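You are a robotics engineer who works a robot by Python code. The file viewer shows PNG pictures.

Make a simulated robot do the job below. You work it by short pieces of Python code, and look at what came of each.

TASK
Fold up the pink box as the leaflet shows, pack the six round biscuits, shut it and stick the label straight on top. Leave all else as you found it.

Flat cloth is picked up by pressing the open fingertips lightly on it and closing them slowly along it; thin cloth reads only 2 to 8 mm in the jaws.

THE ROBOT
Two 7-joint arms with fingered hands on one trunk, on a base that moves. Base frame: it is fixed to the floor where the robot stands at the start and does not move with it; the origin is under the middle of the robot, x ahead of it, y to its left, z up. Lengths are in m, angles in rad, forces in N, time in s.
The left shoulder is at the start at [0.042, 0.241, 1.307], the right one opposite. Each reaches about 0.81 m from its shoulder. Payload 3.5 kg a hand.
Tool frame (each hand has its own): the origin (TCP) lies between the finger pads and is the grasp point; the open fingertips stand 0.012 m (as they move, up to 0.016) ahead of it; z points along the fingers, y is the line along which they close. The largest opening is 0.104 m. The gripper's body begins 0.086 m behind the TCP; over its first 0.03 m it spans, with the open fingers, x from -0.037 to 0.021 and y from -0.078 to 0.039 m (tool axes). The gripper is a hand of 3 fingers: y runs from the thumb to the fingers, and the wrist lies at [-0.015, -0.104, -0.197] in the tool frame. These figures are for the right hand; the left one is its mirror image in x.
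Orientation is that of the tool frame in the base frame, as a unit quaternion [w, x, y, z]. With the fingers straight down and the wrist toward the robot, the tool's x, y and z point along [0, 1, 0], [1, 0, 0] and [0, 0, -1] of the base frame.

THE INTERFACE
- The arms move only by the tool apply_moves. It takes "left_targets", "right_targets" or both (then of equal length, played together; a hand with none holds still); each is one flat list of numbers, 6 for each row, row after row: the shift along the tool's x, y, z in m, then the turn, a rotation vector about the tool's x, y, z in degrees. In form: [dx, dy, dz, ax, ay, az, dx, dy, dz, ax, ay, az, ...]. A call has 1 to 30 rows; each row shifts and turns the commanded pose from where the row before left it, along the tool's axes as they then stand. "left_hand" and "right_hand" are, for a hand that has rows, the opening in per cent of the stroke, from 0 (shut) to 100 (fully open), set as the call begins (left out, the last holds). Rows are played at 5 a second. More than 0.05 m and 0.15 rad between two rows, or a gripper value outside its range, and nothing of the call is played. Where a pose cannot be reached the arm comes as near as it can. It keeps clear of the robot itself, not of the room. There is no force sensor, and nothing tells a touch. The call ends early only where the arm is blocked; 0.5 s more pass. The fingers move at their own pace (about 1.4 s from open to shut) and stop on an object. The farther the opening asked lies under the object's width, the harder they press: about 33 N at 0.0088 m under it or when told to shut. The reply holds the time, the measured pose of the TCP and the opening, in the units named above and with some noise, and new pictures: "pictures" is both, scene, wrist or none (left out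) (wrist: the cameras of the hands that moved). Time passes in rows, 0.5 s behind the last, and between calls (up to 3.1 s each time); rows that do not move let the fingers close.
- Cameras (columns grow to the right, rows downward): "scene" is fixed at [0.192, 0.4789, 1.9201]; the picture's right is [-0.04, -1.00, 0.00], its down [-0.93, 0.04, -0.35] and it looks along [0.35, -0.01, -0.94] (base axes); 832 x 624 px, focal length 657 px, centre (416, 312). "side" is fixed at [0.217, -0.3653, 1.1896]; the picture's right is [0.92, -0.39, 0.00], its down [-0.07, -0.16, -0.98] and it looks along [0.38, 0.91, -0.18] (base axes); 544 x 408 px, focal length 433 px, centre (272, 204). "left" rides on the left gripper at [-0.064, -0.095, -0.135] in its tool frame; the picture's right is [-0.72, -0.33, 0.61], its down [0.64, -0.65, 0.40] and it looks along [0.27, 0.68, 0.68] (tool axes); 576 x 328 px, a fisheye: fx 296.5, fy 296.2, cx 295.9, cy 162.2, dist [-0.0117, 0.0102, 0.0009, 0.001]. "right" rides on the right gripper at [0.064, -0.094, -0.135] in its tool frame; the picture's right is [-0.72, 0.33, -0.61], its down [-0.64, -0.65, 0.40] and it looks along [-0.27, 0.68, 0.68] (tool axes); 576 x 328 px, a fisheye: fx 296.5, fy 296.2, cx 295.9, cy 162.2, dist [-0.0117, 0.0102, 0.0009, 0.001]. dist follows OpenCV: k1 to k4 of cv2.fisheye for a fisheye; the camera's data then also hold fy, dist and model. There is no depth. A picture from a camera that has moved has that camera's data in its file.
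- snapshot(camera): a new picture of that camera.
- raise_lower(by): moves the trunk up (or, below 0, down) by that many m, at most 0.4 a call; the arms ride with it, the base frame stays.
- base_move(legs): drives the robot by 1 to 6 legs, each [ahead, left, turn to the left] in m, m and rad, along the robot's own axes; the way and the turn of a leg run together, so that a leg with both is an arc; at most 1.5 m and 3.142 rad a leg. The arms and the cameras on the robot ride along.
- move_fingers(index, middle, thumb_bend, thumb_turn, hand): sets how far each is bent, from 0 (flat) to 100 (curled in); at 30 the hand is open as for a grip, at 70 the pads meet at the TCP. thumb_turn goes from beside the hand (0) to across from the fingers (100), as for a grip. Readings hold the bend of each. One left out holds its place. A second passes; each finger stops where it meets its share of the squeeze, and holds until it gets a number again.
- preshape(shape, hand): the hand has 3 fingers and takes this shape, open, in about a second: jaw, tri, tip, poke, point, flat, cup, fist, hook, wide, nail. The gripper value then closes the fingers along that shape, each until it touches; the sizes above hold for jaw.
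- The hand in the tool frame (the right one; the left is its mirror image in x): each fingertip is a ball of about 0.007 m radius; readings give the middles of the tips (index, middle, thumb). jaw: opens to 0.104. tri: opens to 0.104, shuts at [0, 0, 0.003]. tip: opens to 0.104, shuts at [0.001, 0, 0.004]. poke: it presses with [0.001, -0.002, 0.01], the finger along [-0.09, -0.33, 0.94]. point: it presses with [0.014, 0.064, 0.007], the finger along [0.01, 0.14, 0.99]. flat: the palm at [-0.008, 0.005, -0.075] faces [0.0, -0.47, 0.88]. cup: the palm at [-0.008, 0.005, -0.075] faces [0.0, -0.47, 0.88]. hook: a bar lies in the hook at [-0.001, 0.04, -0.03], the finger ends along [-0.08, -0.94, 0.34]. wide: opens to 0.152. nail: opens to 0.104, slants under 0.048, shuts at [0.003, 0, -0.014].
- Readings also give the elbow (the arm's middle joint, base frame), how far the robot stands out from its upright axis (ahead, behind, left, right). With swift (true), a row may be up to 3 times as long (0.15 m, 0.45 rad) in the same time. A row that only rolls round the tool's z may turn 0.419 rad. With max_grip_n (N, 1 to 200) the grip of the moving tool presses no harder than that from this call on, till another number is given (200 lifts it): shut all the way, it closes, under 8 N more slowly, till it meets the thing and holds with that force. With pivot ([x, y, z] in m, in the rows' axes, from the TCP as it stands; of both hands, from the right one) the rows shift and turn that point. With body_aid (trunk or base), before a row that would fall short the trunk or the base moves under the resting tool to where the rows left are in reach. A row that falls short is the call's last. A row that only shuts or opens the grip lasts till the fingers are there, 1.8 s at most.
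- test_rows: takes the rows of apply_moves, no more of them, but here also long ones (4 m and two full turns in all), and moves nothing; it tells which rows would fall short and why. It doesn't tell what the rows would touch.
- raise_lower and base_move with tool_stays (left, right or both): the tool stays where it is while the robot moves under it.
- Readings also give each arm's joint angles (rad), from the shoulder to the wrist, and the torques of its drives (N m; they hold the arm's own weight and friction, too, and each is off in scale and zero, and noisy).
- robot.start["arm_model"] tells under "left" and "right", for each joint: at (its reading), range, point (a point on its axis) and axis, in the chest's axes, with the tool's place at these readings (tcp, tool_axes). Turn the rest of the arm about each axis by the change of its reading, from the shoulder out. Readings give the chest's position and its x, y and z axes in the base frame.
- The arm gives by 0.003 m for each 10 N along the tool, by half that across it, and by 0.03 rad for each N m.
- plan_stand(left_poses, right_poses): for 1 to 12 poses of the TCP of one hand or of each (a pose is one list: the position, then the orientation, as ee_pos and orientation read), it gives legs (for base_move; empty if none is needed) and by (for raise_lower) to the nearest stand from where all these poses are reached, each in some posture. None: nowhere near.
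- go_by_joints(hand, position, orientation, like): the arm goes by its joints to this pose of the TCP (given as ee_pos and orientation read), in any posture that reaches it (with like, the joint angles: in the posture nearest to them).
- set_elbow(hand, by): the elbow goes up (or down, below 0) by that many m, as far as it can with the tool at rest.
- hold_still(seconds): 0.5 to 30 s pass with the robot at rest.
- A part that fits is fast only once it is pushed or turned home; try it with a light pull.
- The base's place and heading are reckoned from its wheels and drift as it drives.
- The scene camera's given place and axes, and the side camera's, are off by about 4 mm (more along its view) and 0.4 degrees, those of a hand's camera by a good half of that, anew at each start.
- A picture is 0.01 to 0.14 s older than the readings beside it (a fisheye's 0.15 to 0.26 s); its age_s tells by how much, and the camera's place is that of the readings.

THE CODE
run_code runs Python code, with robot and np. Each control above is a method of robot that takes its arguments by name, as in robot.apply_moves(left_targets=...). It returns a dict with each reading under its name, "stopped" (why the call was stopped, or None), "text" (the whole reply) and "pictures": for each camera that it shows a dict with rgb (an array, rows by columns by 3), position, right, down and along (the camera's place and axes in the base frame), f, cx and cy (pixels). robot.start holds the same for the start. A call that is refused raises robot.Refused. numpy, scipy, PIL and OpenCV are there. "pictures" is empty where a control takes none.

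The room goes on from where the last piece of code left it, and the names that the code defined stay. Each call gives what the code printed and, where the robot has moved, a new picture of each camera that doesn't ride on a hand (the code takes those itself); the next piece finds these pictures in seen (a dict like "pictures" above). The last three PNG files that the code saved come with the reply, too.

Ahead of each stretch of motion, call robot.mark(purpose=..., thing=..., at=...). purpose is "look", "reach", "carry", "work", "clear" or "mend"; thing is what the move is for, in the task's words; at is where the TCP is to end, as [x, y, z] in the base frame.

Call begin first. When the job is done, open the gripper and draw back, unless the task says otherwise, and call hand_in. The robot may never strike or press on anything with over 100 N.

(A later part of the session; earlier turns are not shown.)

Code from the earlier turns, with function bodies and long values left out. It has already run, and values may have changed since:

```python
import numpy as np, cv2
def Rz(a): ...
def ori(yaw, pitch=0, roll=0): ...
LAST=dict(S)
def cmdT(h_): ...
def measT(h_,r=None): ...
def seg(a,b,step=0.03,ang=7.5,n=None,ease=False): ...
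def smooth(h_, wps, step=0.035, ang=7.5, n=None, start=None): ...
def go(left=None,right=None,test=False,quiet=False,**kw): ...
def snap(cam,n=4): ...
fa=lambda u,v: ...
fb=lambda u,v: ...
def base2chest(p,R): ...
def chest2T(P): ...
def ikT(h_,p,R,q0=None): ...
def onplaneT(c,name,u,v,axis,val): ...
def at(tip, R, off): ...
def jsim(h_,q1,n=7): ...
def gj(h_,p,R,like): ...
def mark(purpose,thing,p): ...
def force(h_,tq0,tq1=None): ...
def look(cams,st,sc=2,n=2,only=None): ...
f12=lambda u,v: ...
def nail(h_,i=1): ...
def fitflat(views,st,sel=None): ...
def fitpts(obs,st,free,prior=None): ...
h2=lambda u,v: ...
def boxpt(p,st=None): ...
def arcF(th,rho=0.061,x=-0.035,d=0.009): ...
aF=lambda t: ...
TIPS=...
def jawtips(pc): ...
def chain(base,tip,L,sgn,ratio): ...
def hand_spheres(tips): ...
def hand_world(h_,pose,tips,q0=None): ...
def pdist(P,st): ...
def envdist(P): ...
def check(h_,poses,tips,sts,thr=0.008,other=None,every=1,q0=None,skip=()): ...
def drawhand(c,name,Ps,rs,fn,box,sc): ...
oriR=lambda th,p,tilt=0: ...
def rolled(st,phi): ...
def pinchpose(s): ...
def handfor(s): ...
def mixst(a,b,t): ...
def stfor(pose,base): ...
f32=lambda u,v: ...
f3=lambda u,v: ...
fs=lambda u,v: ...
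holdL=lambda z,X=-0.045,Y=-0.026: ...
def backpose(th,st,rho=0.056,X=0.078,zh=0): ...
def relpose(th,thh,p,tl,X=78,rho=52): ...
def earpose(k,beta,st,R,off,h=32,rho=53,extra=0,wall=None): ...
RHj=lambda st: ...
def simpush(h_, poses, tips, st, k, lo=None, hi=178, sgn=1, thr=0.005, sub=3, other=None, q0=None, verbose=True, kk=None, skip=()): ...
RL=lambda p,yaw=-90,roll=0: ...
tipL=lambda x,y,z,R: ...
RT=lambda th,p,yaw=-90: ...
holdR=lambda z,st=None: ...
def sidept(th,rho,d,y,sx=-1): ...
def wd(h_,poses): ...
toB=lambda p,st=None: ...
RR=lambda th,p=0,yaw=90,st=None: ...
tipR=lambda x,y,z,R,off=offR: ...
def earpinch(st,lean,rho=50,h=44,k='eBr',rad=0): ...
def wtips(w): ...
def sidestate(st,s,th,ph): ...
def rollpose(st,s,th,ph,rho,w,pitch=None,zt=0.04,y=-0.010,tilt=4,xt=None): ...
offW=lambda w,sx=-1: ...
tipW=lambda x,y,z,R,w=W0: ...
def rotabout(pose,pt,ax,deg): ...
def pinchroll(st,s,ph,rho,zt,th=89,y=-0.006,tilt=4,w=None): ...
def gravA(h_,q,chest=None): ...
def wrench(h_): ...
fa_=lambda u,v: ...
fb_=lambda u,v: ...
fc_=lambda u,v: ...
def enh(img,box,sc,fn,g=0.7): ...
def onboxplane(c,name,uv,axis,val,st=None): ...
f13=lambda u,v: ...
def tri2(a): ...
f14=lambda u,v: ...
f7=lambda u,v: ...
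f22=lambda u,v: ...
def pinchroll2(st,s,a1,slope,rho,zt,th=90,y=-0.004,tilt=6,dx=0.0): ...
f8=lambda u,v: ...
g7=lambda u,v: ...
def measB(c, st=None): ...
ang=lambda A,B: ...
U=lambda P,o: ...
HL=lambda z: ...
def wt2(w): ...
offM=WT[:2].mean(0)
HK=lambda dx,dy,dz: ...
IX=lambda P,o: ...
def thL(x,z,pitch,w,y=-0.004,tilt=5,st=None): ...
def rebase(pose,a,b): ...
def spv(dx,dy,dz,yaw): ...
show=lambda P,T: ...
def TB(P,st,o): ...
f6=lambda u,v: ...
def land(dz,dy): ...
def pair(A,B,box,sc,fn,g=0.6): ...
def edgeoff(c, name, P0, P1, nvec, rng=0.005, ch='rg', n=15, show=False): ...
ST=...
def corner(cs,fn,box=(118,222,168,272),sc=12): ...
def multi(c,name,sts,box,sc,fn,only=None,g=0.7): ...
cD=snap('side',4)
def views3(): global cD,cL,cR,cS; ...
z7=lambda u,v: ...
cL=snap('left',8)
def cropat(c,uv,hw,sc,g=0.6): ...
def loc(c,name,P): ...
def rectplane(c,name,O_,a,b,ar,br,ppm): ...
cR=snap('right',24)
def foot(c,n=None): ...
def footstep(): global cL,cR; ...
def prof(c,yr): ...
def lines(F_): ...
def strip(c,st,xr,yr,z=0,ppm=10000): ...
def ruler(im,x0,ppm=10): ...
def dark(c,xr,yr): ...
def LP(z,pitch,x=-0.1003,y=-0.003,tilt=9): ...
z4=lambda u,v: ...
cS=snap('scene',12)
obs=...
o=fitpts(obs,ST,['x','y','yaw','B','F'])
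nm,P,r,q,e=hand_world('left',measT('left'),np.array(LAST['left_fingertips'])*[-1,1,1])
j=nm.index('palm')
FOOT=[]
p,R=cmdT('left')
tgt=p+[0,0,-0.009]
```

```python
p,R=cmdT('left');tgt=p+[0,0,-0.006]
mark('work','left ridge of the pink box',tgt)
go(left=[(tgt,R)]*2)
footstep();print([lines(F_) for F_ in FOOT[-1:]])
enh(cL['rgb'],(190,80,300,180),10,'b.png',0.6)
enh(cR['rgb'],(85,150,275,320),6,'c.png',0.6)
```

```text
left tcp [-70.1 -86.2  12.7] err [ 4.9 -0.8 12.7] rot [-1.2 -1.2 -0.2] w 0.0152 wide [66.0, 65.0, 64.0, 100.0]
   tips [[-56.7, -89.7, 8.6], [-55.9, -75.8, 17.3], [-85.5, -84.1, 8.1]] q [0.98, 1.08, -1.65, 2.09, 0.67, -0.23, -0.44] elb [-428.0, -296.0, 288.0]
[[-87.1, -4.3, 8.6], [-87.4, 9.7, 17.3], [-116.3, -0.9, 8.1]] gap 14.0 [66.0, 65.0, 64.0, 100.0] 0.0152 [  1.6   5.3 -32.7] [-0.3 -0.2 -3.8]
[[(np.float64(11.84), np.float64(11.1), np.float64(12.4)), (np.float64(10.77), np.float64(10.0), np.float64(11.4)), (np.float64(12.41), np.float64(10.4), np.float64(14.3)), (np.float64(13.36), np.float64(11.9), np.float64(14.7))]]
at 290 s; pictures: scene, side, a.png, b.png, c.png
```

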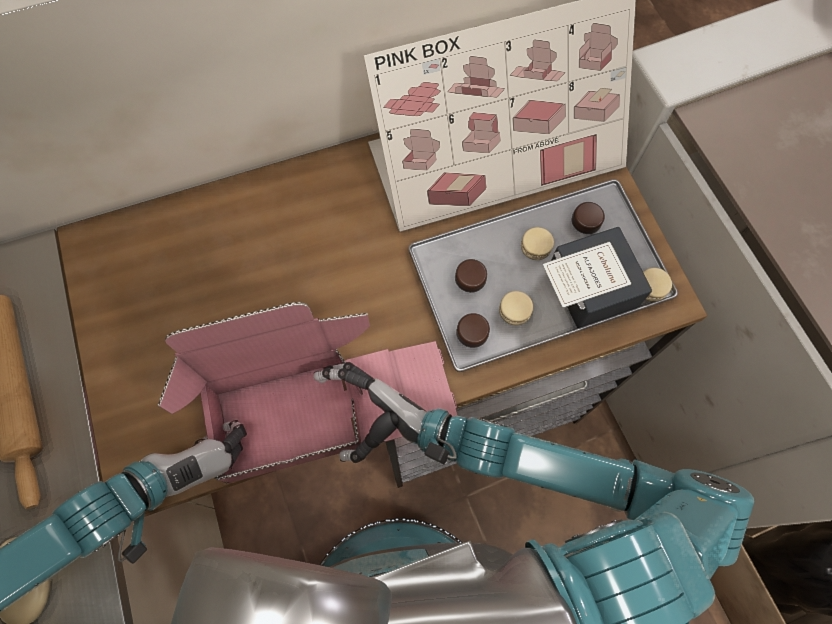

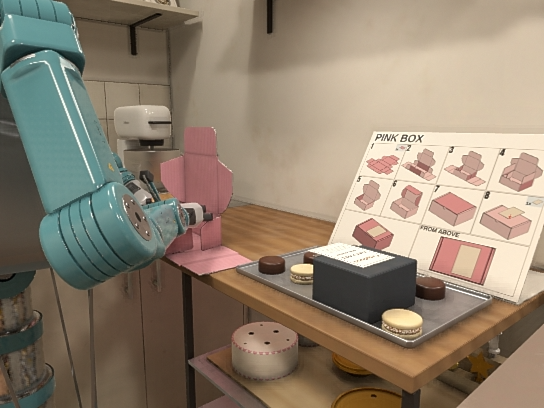

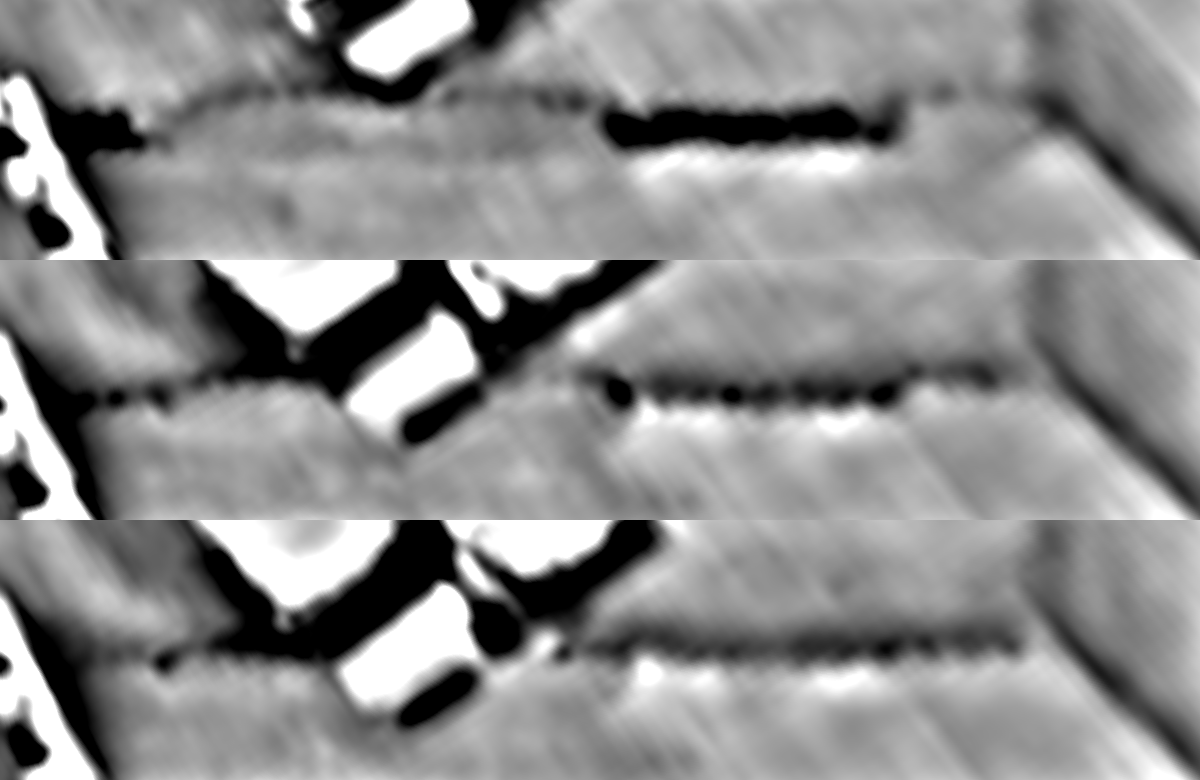

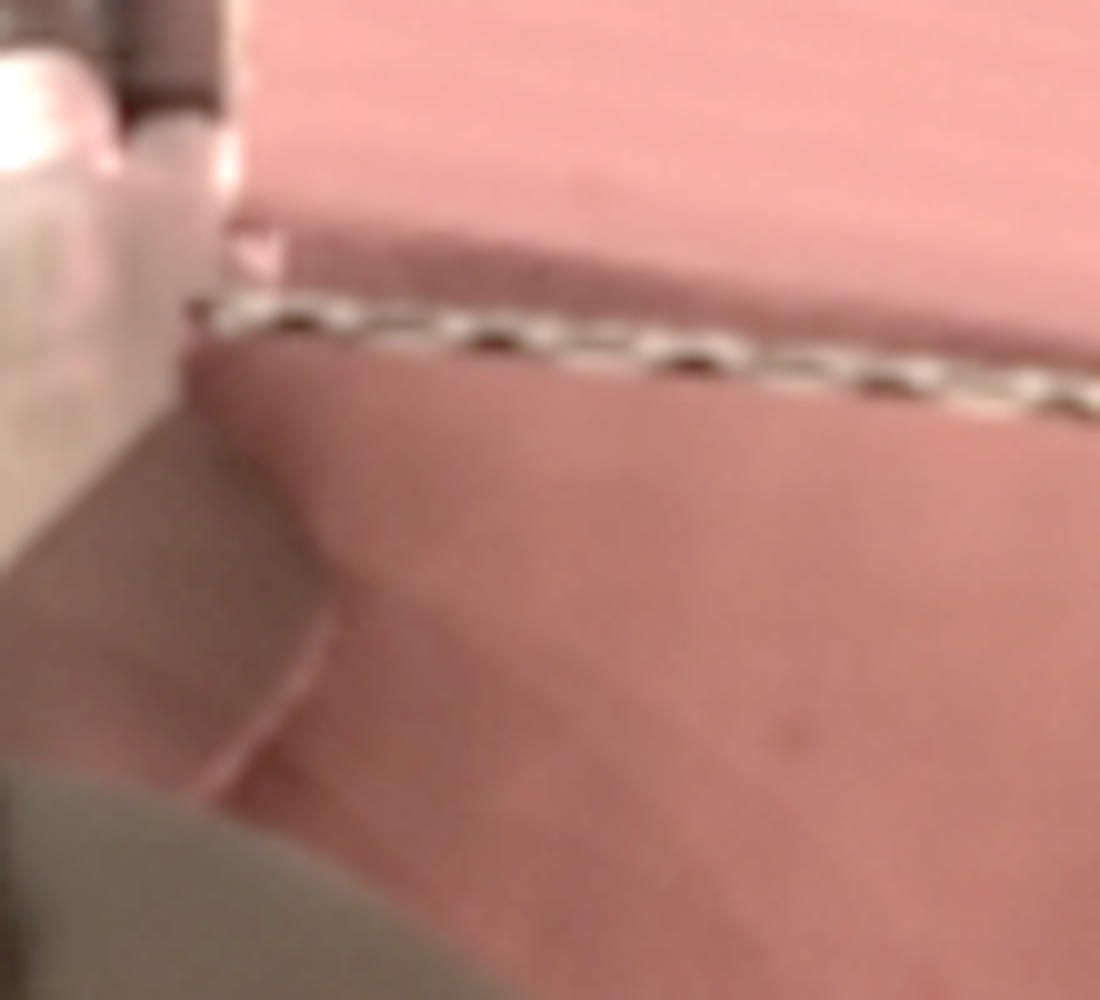

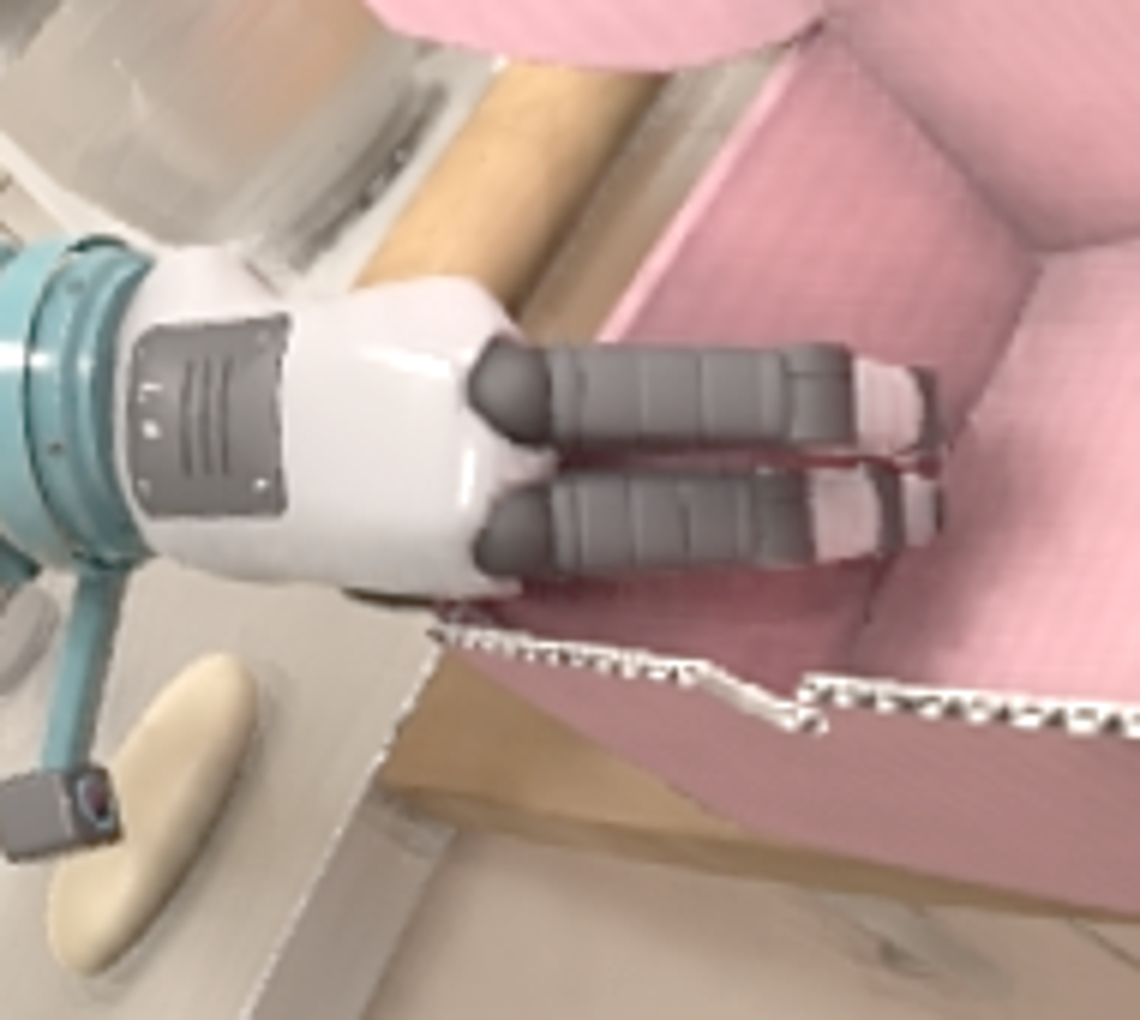

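```python
ST.update(Rl=90,Il=90,Ol=89.5)
kp=dict(x=-0.1006,y=0.000,tilt=32)
p,R=cmdT('left')
a=(measT('left')[0]+[-0.003,0,0.003],R)
P=[a]+seg(a,LP(0.030,-12,**kp),n=3)
check('left',P,wt2(0.016),ST,0.004)
mark('work','left wall of the pink box',P[-1][0])
go(left=P)
footstep()
enh(cL['rgb'],(100,0,500,328),3,'b.png',0.6)
enh(cR['rgb'],(85,150,275,320),6,'c.png',0.6)
```

```text
0   base/index3 2, eFl/palm -2, Ol/palm -2, Rl/palm -7, Il/palm -7
1   Rl/palm 3, Il/middle3 1
2   Il/middle3 2
3  [0.6, 0.9, -1.1, 2.2, 0.6, -1.0, -0.5] Ol/thumb1 3, Rl/thumb1 3, Il/index3 2
left tcp [-69.9 -82.9  29.7] err [-0.2  1.5 -0.3] rot [ 0.2 -0.4  0.1] w 0.0149 wide [65.0, 64.0, 64.0, 100.0]
   tips [[-56.9, -85.8, 20.7], [-56.5, -70.6, 29.8], [-85.8, -81.2, 30.3]] q [0.96, 0.94, -1.5, 2.25, 0.52, -0.88, -0.26] elb [-399.0, -265.0, 268.0]
[[-87.6, -0.4, 20.7], [-88.4, 14.8, 29.8], [-116.9, 2.0, 30.3]] gap 13.9 [65.0, 64.0, 64.0, 100.0] 0.0149 [ 0.1  0.8 -1. ] [-1.3  0.9 -4.3]
at 292 s; pictures: scene, side, a.png, b.png, c.png
```

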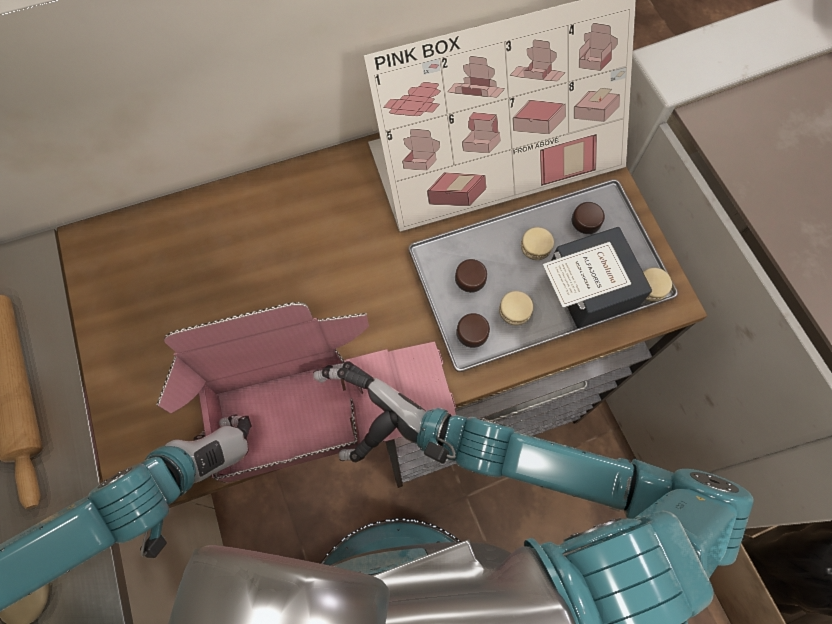

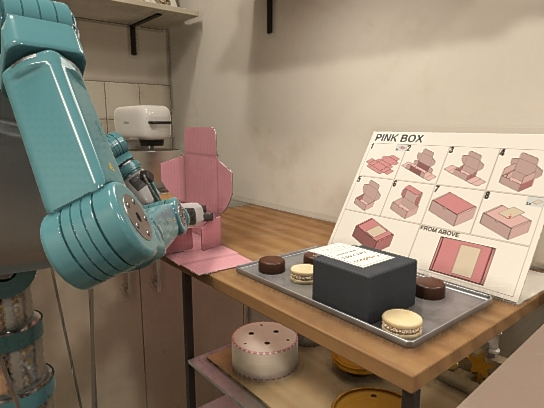

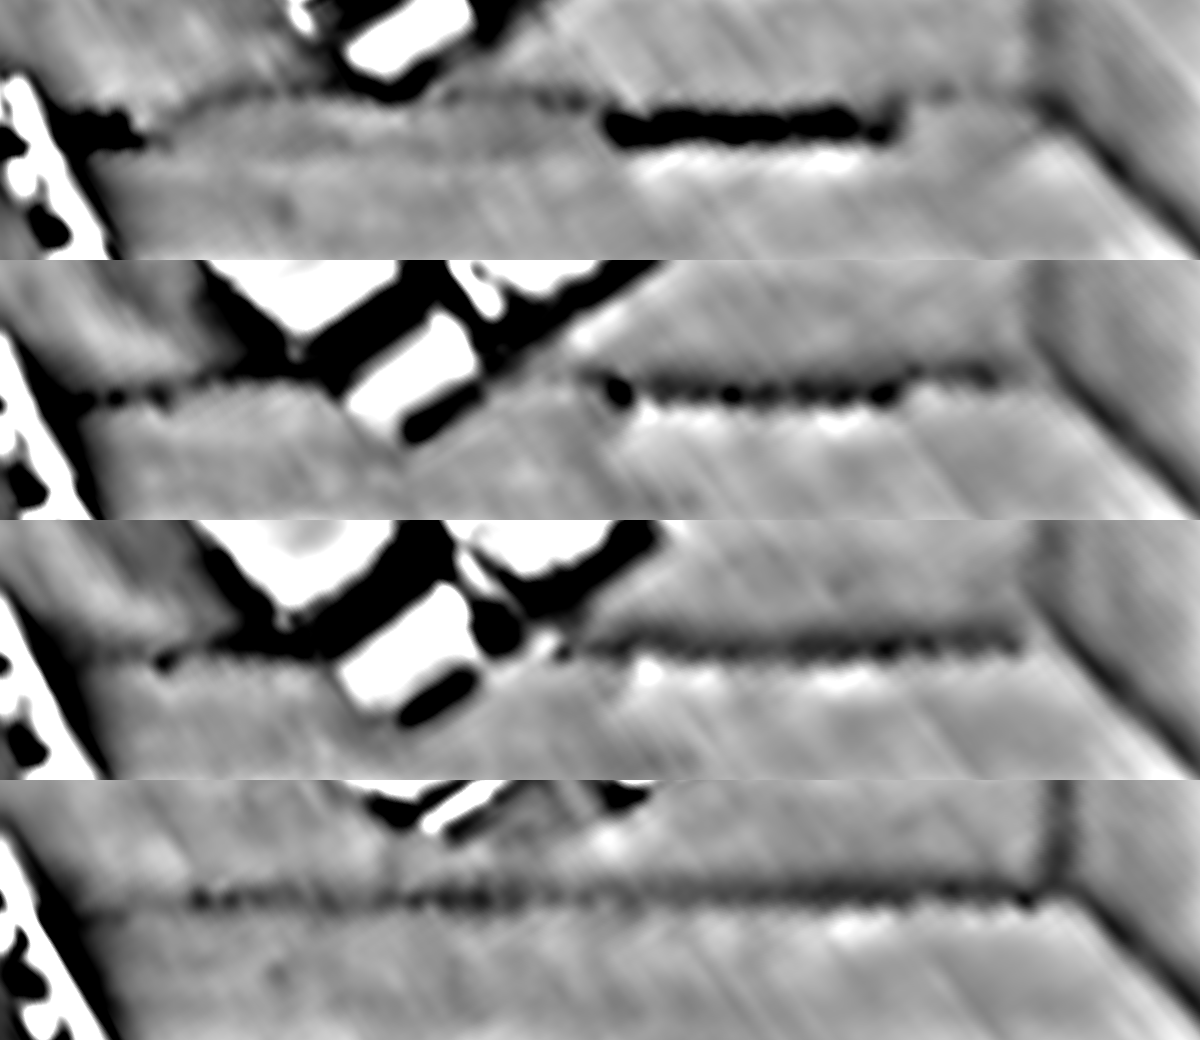

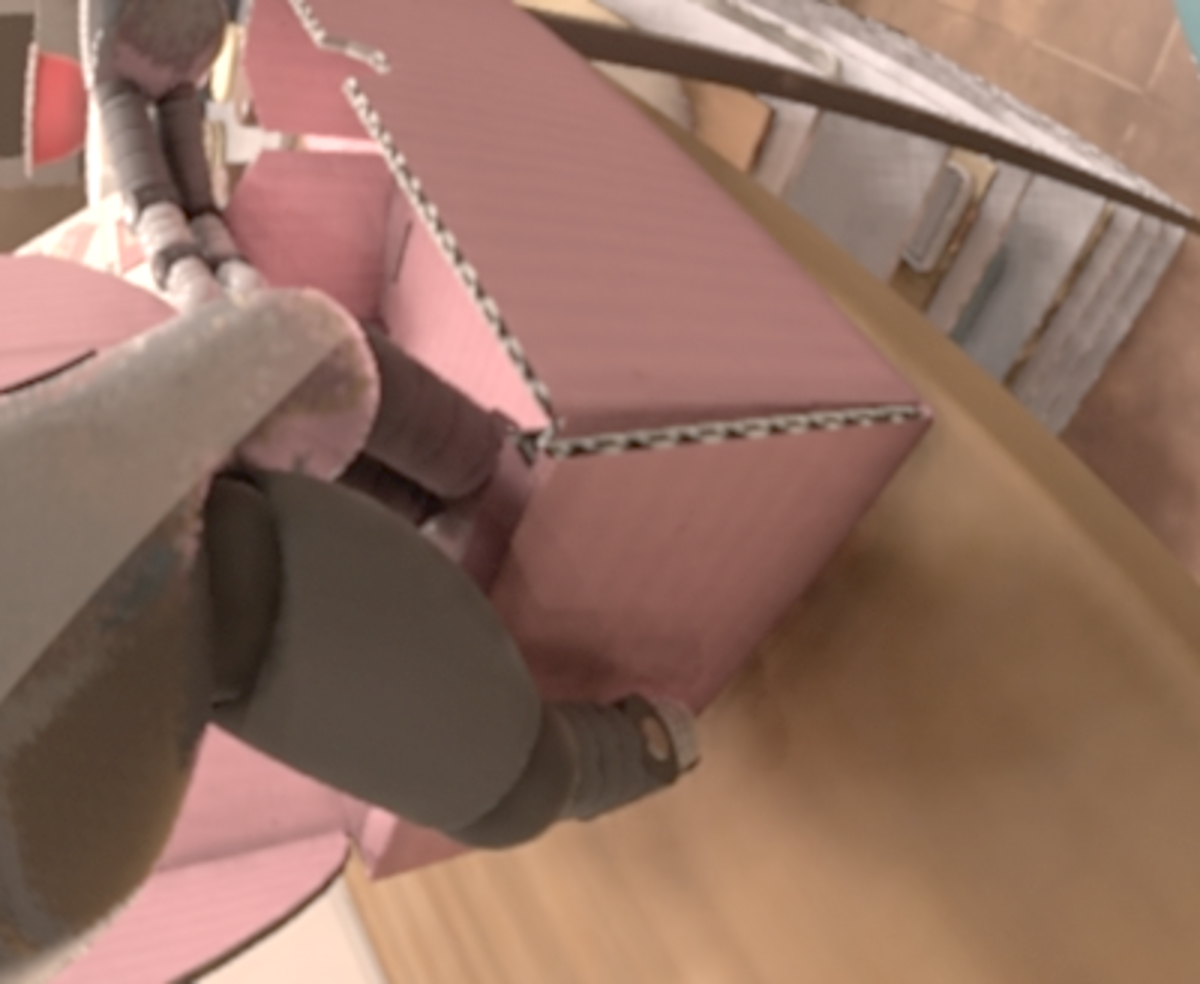

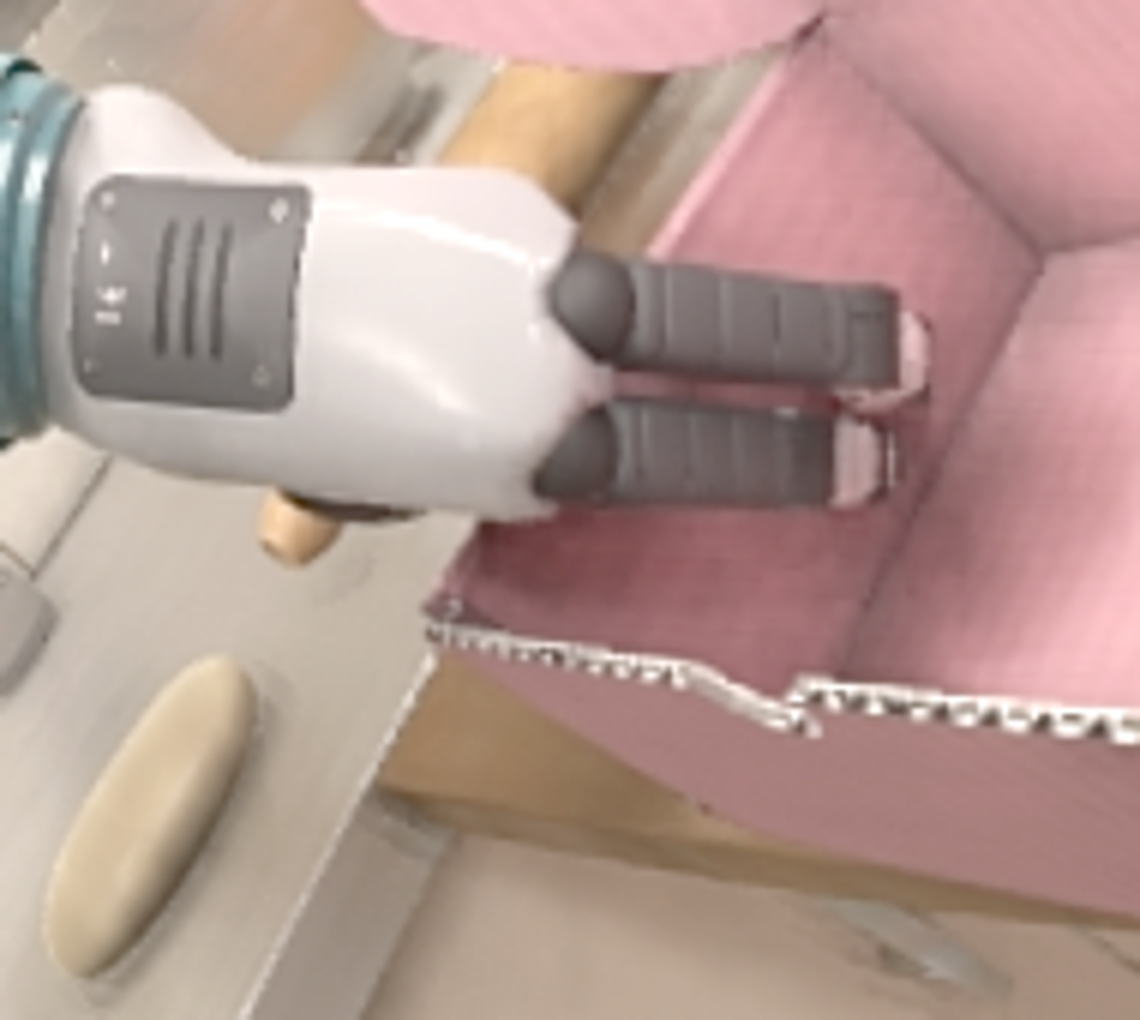

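```python
p,R=cmdT('right');tgt=p+[0,0,0.011]
mark('clear','back wall of the pink box',tgt)
go(right=seg((p,R),(tgt,R),n=3))
print(wrench('right')[0])
views3()
enh(cS['rgb'],(140,290,470,510),4,'a.png',0.9)
multi(cD,'side',[None,dict(ST,F=86,B=86),dict(ST,F=82,B=82)],(150,205,230,265),7,'b.png',only=['F','eFr','eBr','base','B'])
enh(cR['rgb'],(85,150,275,320),6,'c.png',0.6)
```

```text
right tcp [  93.2 -138.8   85.4] err [ 0.2  0.3 -0.4] rot [ 0.2 -0.  -0.1] w 0.1038 fingers [22.0, 21.0, 35.0, 100.0]
   tips [[99.9, -65.7, 87.9], [103.5, -65.4, 70.1], [100.3, -182.3, 66.3]] q [0.03, 0.79, -0.81, 2.17, 0.16, -0.2, 1.82] elb [507.0, -420.0, 169.0]
[-1.   1.2 -0.8]
at 293 s; pictures: scene, side, a.png, b.png, c.png
```

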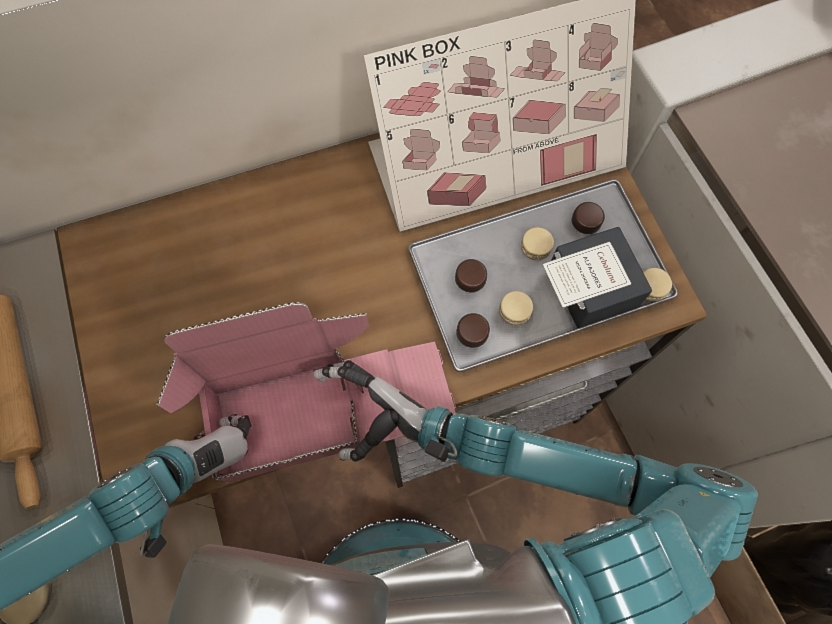

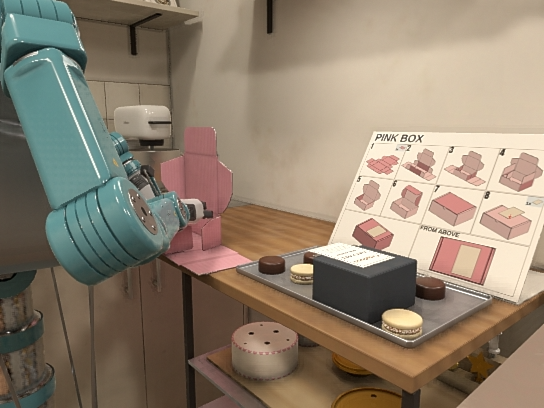

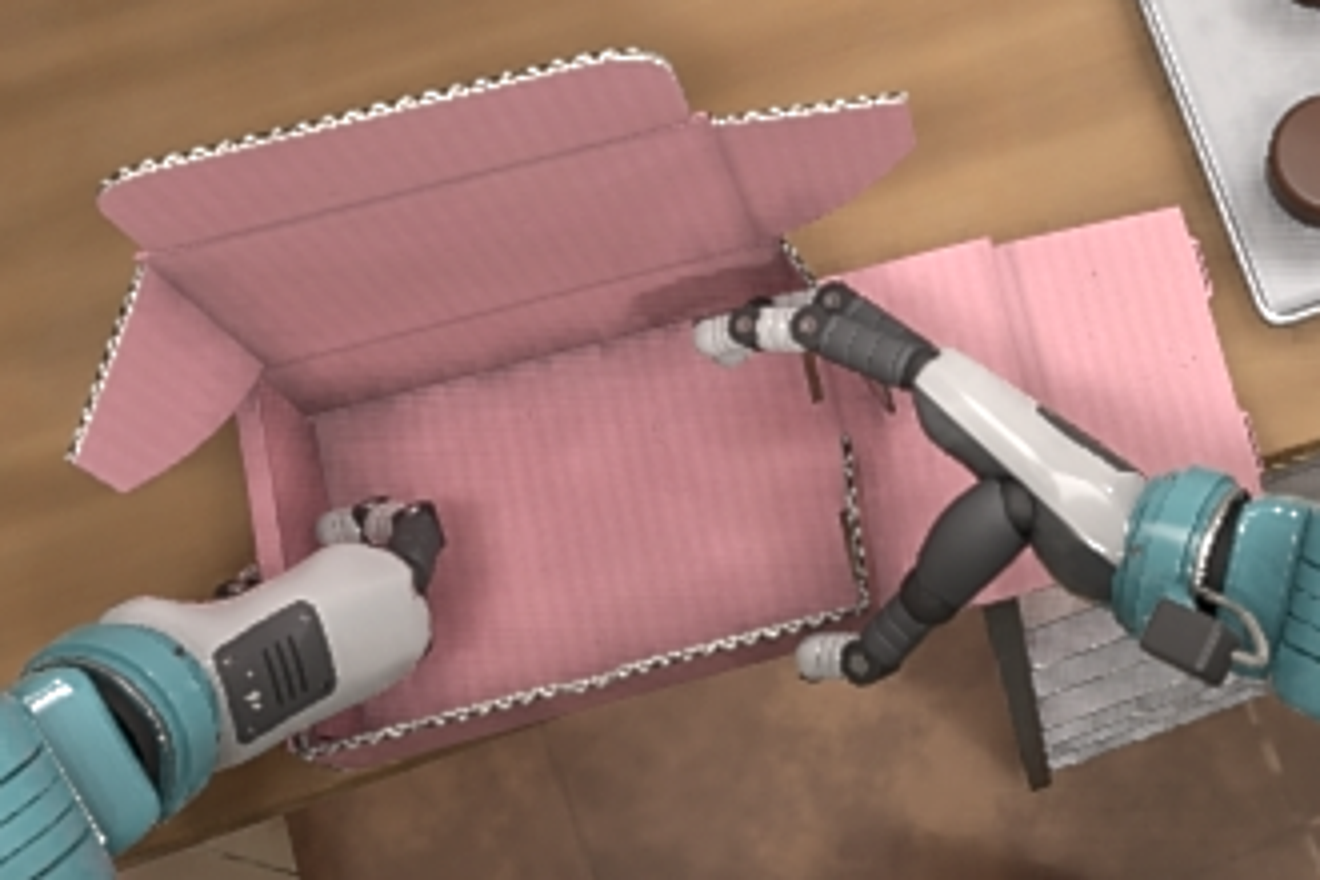

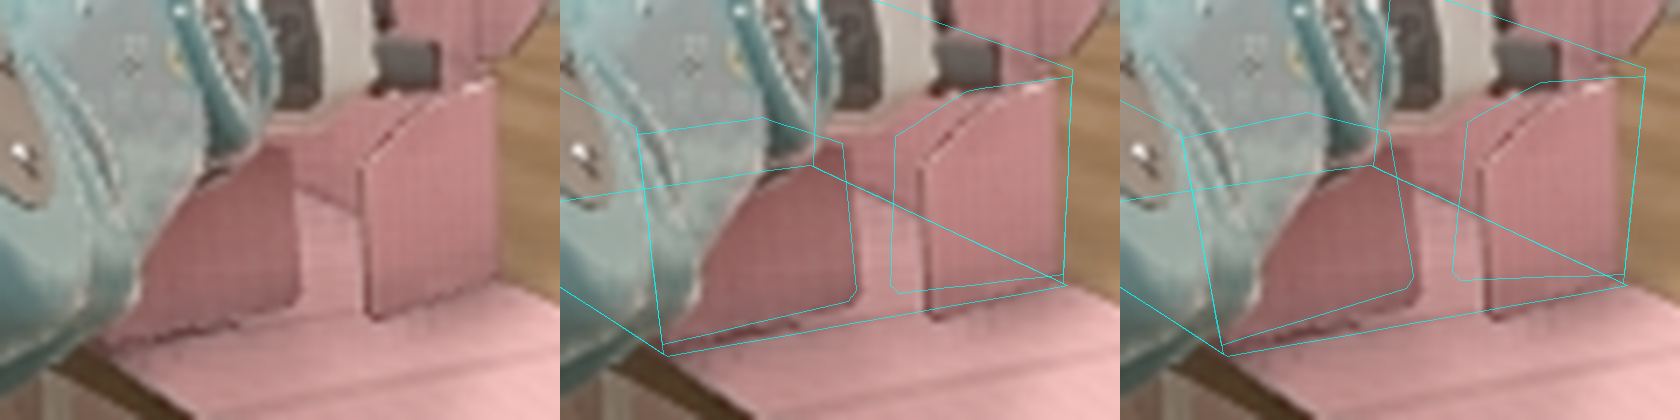

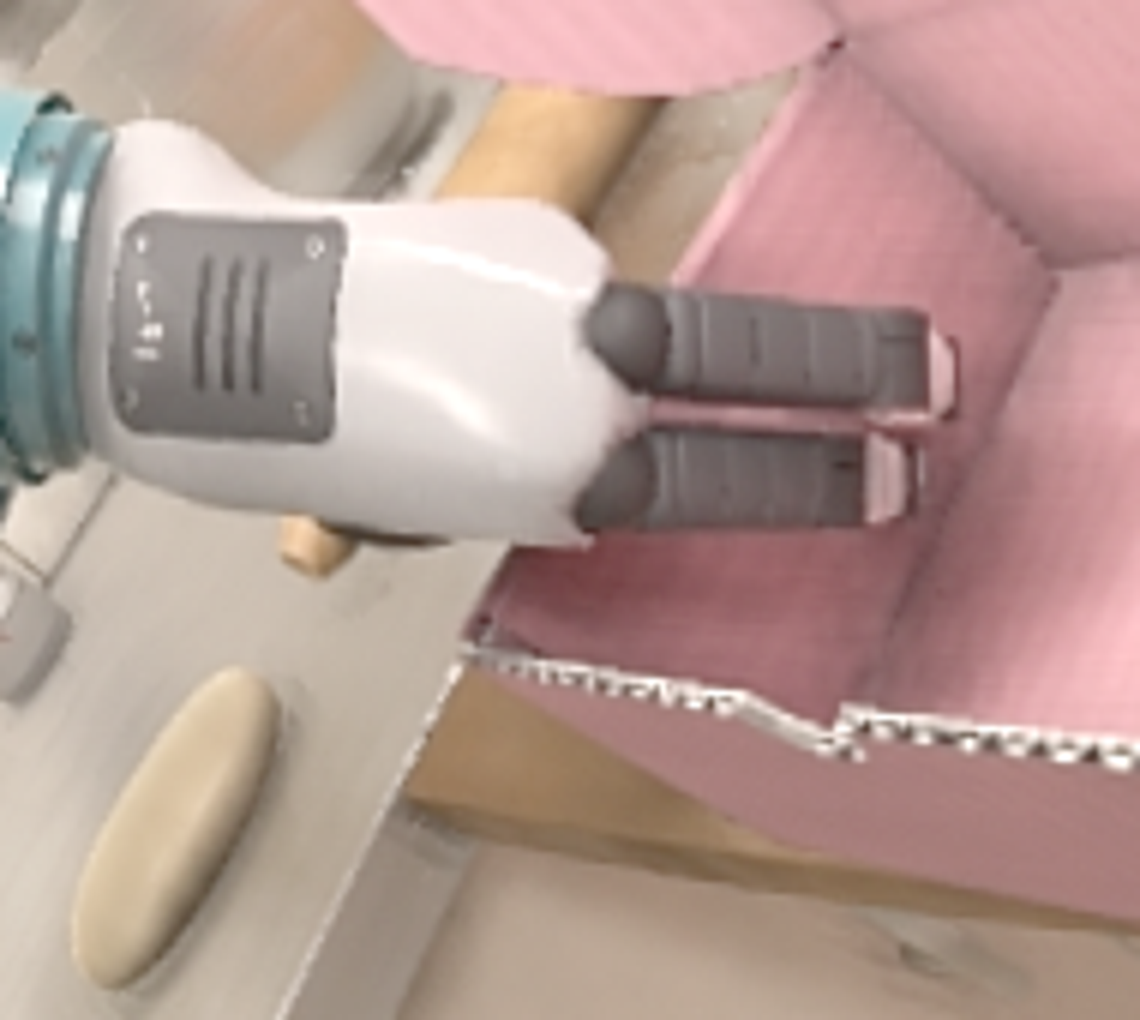

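```python
obs=[(cS,'scene','Ir',(255.7,63.8),z4(1178,207)),(cS,'scene','Or',(177.9,70.8),z4(988,238)),(cS,'scene','base',(97.2,22),z4(818,401)),(cS,'scene','base',(97.2,-22),z4(846,513)),(cS,'scene','B',(100.7,143),z4(783,240)),(cS,'scene','F',(100.7,-142.7),z4(864,607)),(cS,'scene','F',(-100.7,-142.7),z4(303,755)),(cS,'scene','fr',(156.8,250),z4(905,96)),(cS,'scene','fl',(-156.8,250),z4(70,459)),(cS,'scene','fl',(-156.8,203),z4(124,491)),(cS,'scene','L',(93,279),z4(703,114)),(cS,'scene','L',(-93,279),z4(140,256))]
o=fitpts(obs,ST,['x','y','yaw','B','F','L','fl','fr'])
ST.update({k:o[k] for k in ('x','y','yaw','B','F','L','fl','fr')});ST.update(eBr=78,eFr=90,Ol=88);RB=Rz(ST['yaw'])
print(sidept(0,0.06,0.0095,0,1),sidept(90,0.06,0.0095,0,1),boxpt((0,0,0)),offM)
ST2=dict(ST,y=ST['y']-11,x=ST['x']+1)
def UU(P,o,st): return at(boxpt(P,st),Rz(st['yaw'])@ori(*o),offM)
def spt(th,rho,d,y):
    a=np.radians(th);return (0.104+rho*np.cos(a)+d*np.sin(a),y,rho*np.sin(a)-d*np.cos(a)-0.001)
p,R=cmdT('right')
W1=[(p+[0.004,0,0.010],R),(p+[0.045,-0.004,0.014],R),UU((0.176,-0.02,0.066),(20,10,60),ST2),UU((0.178,-0.085,0.042),(34,34,46),ST2),UU((0.170,-0.100,0.0),(41,49,37),ST2),UU((0.165,-0.087,-0.028),(42,54,34),ST2),UU((0.164,-0.060,-0.028),(42,54,34),ST2)]
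P1=smooth('right',W1,step=0.03,ang=7.5)
WT_=np.array(TIPS['wide'])
q=check('right',P1,WT_,ST2,0.008)
W2=[UU(spt(th,rho,0.0095,y),o_,ST2) for th,rho,y,o_ in ((15,0.060,-0.060,(44,52,33)),(40,0.061,-0.056,(50,47,30)),(65,0.064,-0.042,(60,38,23)),(85,0.066,-0.028,(72,28,14)))]
P2=smooth('right',W2,step=0.016,ang=6,start=P1[-1])
print(len(P1),len(P2))
simpush('right',P2,WT_,dict(ST2,Or=0),'Or',q0=q)
r=go(right=P1+P2,test=True)
```

```text
{'x': 28.9, 'y': -91.4, 'yaw': -4.7, 'B': 92.4, 'F': 87.0, 'L': -3.1, 'fl': 54.6, 'fr': -1.0} res [ 0.7 -0.1  0.3 -0.   0.3  0.5 -0.5 -0.6 -0.3 -0.2  0.6 -0.1 -0.5  0.1  0.2 -0.1  0.1  0.3 -0.4  0.5  1.3 -0.1 -1.5 -0.5]
[np.float64(0.16199999999999998), 0, np.float64(-0.0095)] [np.float64(0.11149999999999999), 0, np.float64(0.06)] [ 0.0289 -0.0914  0.    ] [-0.0024  0.0835 -0.0133]
0   L/index3 5, fr/index3 5
1   fr/index3 8
2   
3   
4   
5   
6   
7   
8   
9   
10   
11   
12   
13  [0.1, 0.7, -1.0, 1.1, 0.1, 1.1, 0.6] table/middle3 6
14 9
0 Or 3   Rr/index2 1, Ir/index2 3
1 Or 15 index2  Rr/index2 2, Ir/index2 3
2 Or 26 index3  Rr/index2 1, Ir/index2 2
3 Or 39 index3  Rr/index3 3, Ir/index2 4
4 Or 51 index3  Rr/index3 4
5 Or 62 index3  Rr/index3 4
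6 Or 71 index3  Rr/index3 4
7 Or 78 index3  Rr/index3 2
8 Or 85 index3  Rr/index3 2
q [0.59, 1.17, -1.31, 1.97, -0.64, 0.43, 1.57]
every row is in reach
right fingertips at the last pose, as now bent (base frame): [[0.381, 0.543, 0.967], [0.399, 0.545, 0.962], [0.398, 0.445, 0.903]]
at 293 s; pictures: scene, side
```

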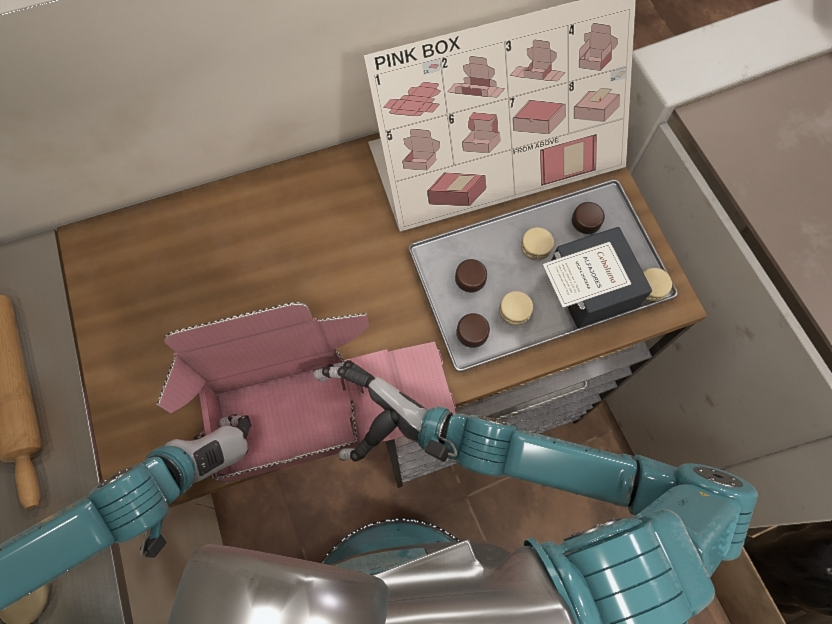

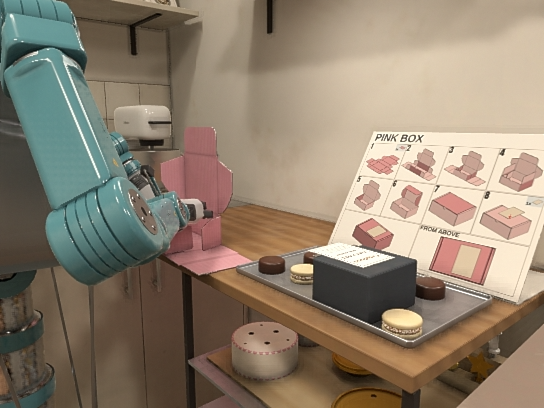

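```python
p,R=cmdT('left');p1=p+[-0.0045,0,0]
PL=[(p1,R)]*4+seg((p1,R),(p1+[0,-0.0115,0],R),n=3)+[(p1+[0,-0.0115,-0.003],R)]
k=9
print([np.round(toB(P1[i][0]+P1[i][1]@offM,ST2)*1000).tolist() for i in range(len(P1))])
mark('reach','right side wall of the pink box',P1[k-1][0])
go(left=PL,right=P1[:k],left_hand=0,right_hand=100,max_grip_n=200)
print(wrench('left')[0],LAST['left_fingertips'],LAST['right_fingertips'])
views3()
enh(cS['rgb'],(140,290,470,510),4,'a.png',0.9)
enh(cR['rgb'],(0,0,576,328),2,'b.png',0.7)
enh(cL['rgb'],(0,0,576,328),2,'c.png',0.7)
```

```text
[[95.0, 53.0, 93.0], [124.0, 51.0, 96.0], [144.0, 39.0, 94.0], [161.0, 18.0, 85.0], [173.0, -5.0, 74.0], [177.0, -24.0, 65.0], [179.0, -44.0, 61.0], [180.0, -63.0, 56.0], [179.0, -79.0, 48.0], [178.0, -88.0, 36.0], [174.0, -95.0, 17.0], [169.0, -100.0, -5.0], [165.0, -88.0, -28.0], [164.0, -60.0, -28.0]]
left tcp [-74.1 -94.8  28.5] err [0.2 1.1 1.5] rot [ 0.2 -0.2  0.2] w 0.0061 wide [70.0, 70.0, 68.0, 100.0]
   tips [[-66.0, -97.8, 21.3], [-64.5, -84.7, 30.0], [-83.7, -95.3, 27.6]] q [0.93, 0.96, -1.5, 2.28, 0.48, -0.88, -0.24] elb [-406.0, -273.0, 269.0]
right tcp [ 221.9 -262.3   -1.4] err [-0.2 -0.1 -1.5] rot [0.1 0.1 0.3] w 0.1518 wide [14.0, 16.0, 0.0, 100.0]
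   tips [[199.9, -201.8, 52.7], [204.9, -191.2, 41.0], [266.8, -326.4, -36.1]] q [-0.42, 1.07, -0.6, 1.91, -0.08, 0.61, 1.17] elb [562.0, -479.0, 241.0]
[ 0.4 -0.4 -7.1] [[-0.0059, 0.0091, 0.003], [0.0099, 0.0096, 0.0026], [-0.0015, -0.0093, 0.0021]] [[0.0055, 0.0826, -0.0149], [-0.0109, 0.0828, -0.0128], [-0.0001, -0.0844, -0.0148]]
at 295 s; pictures: scene, side, a.png, b.png, c.png
```

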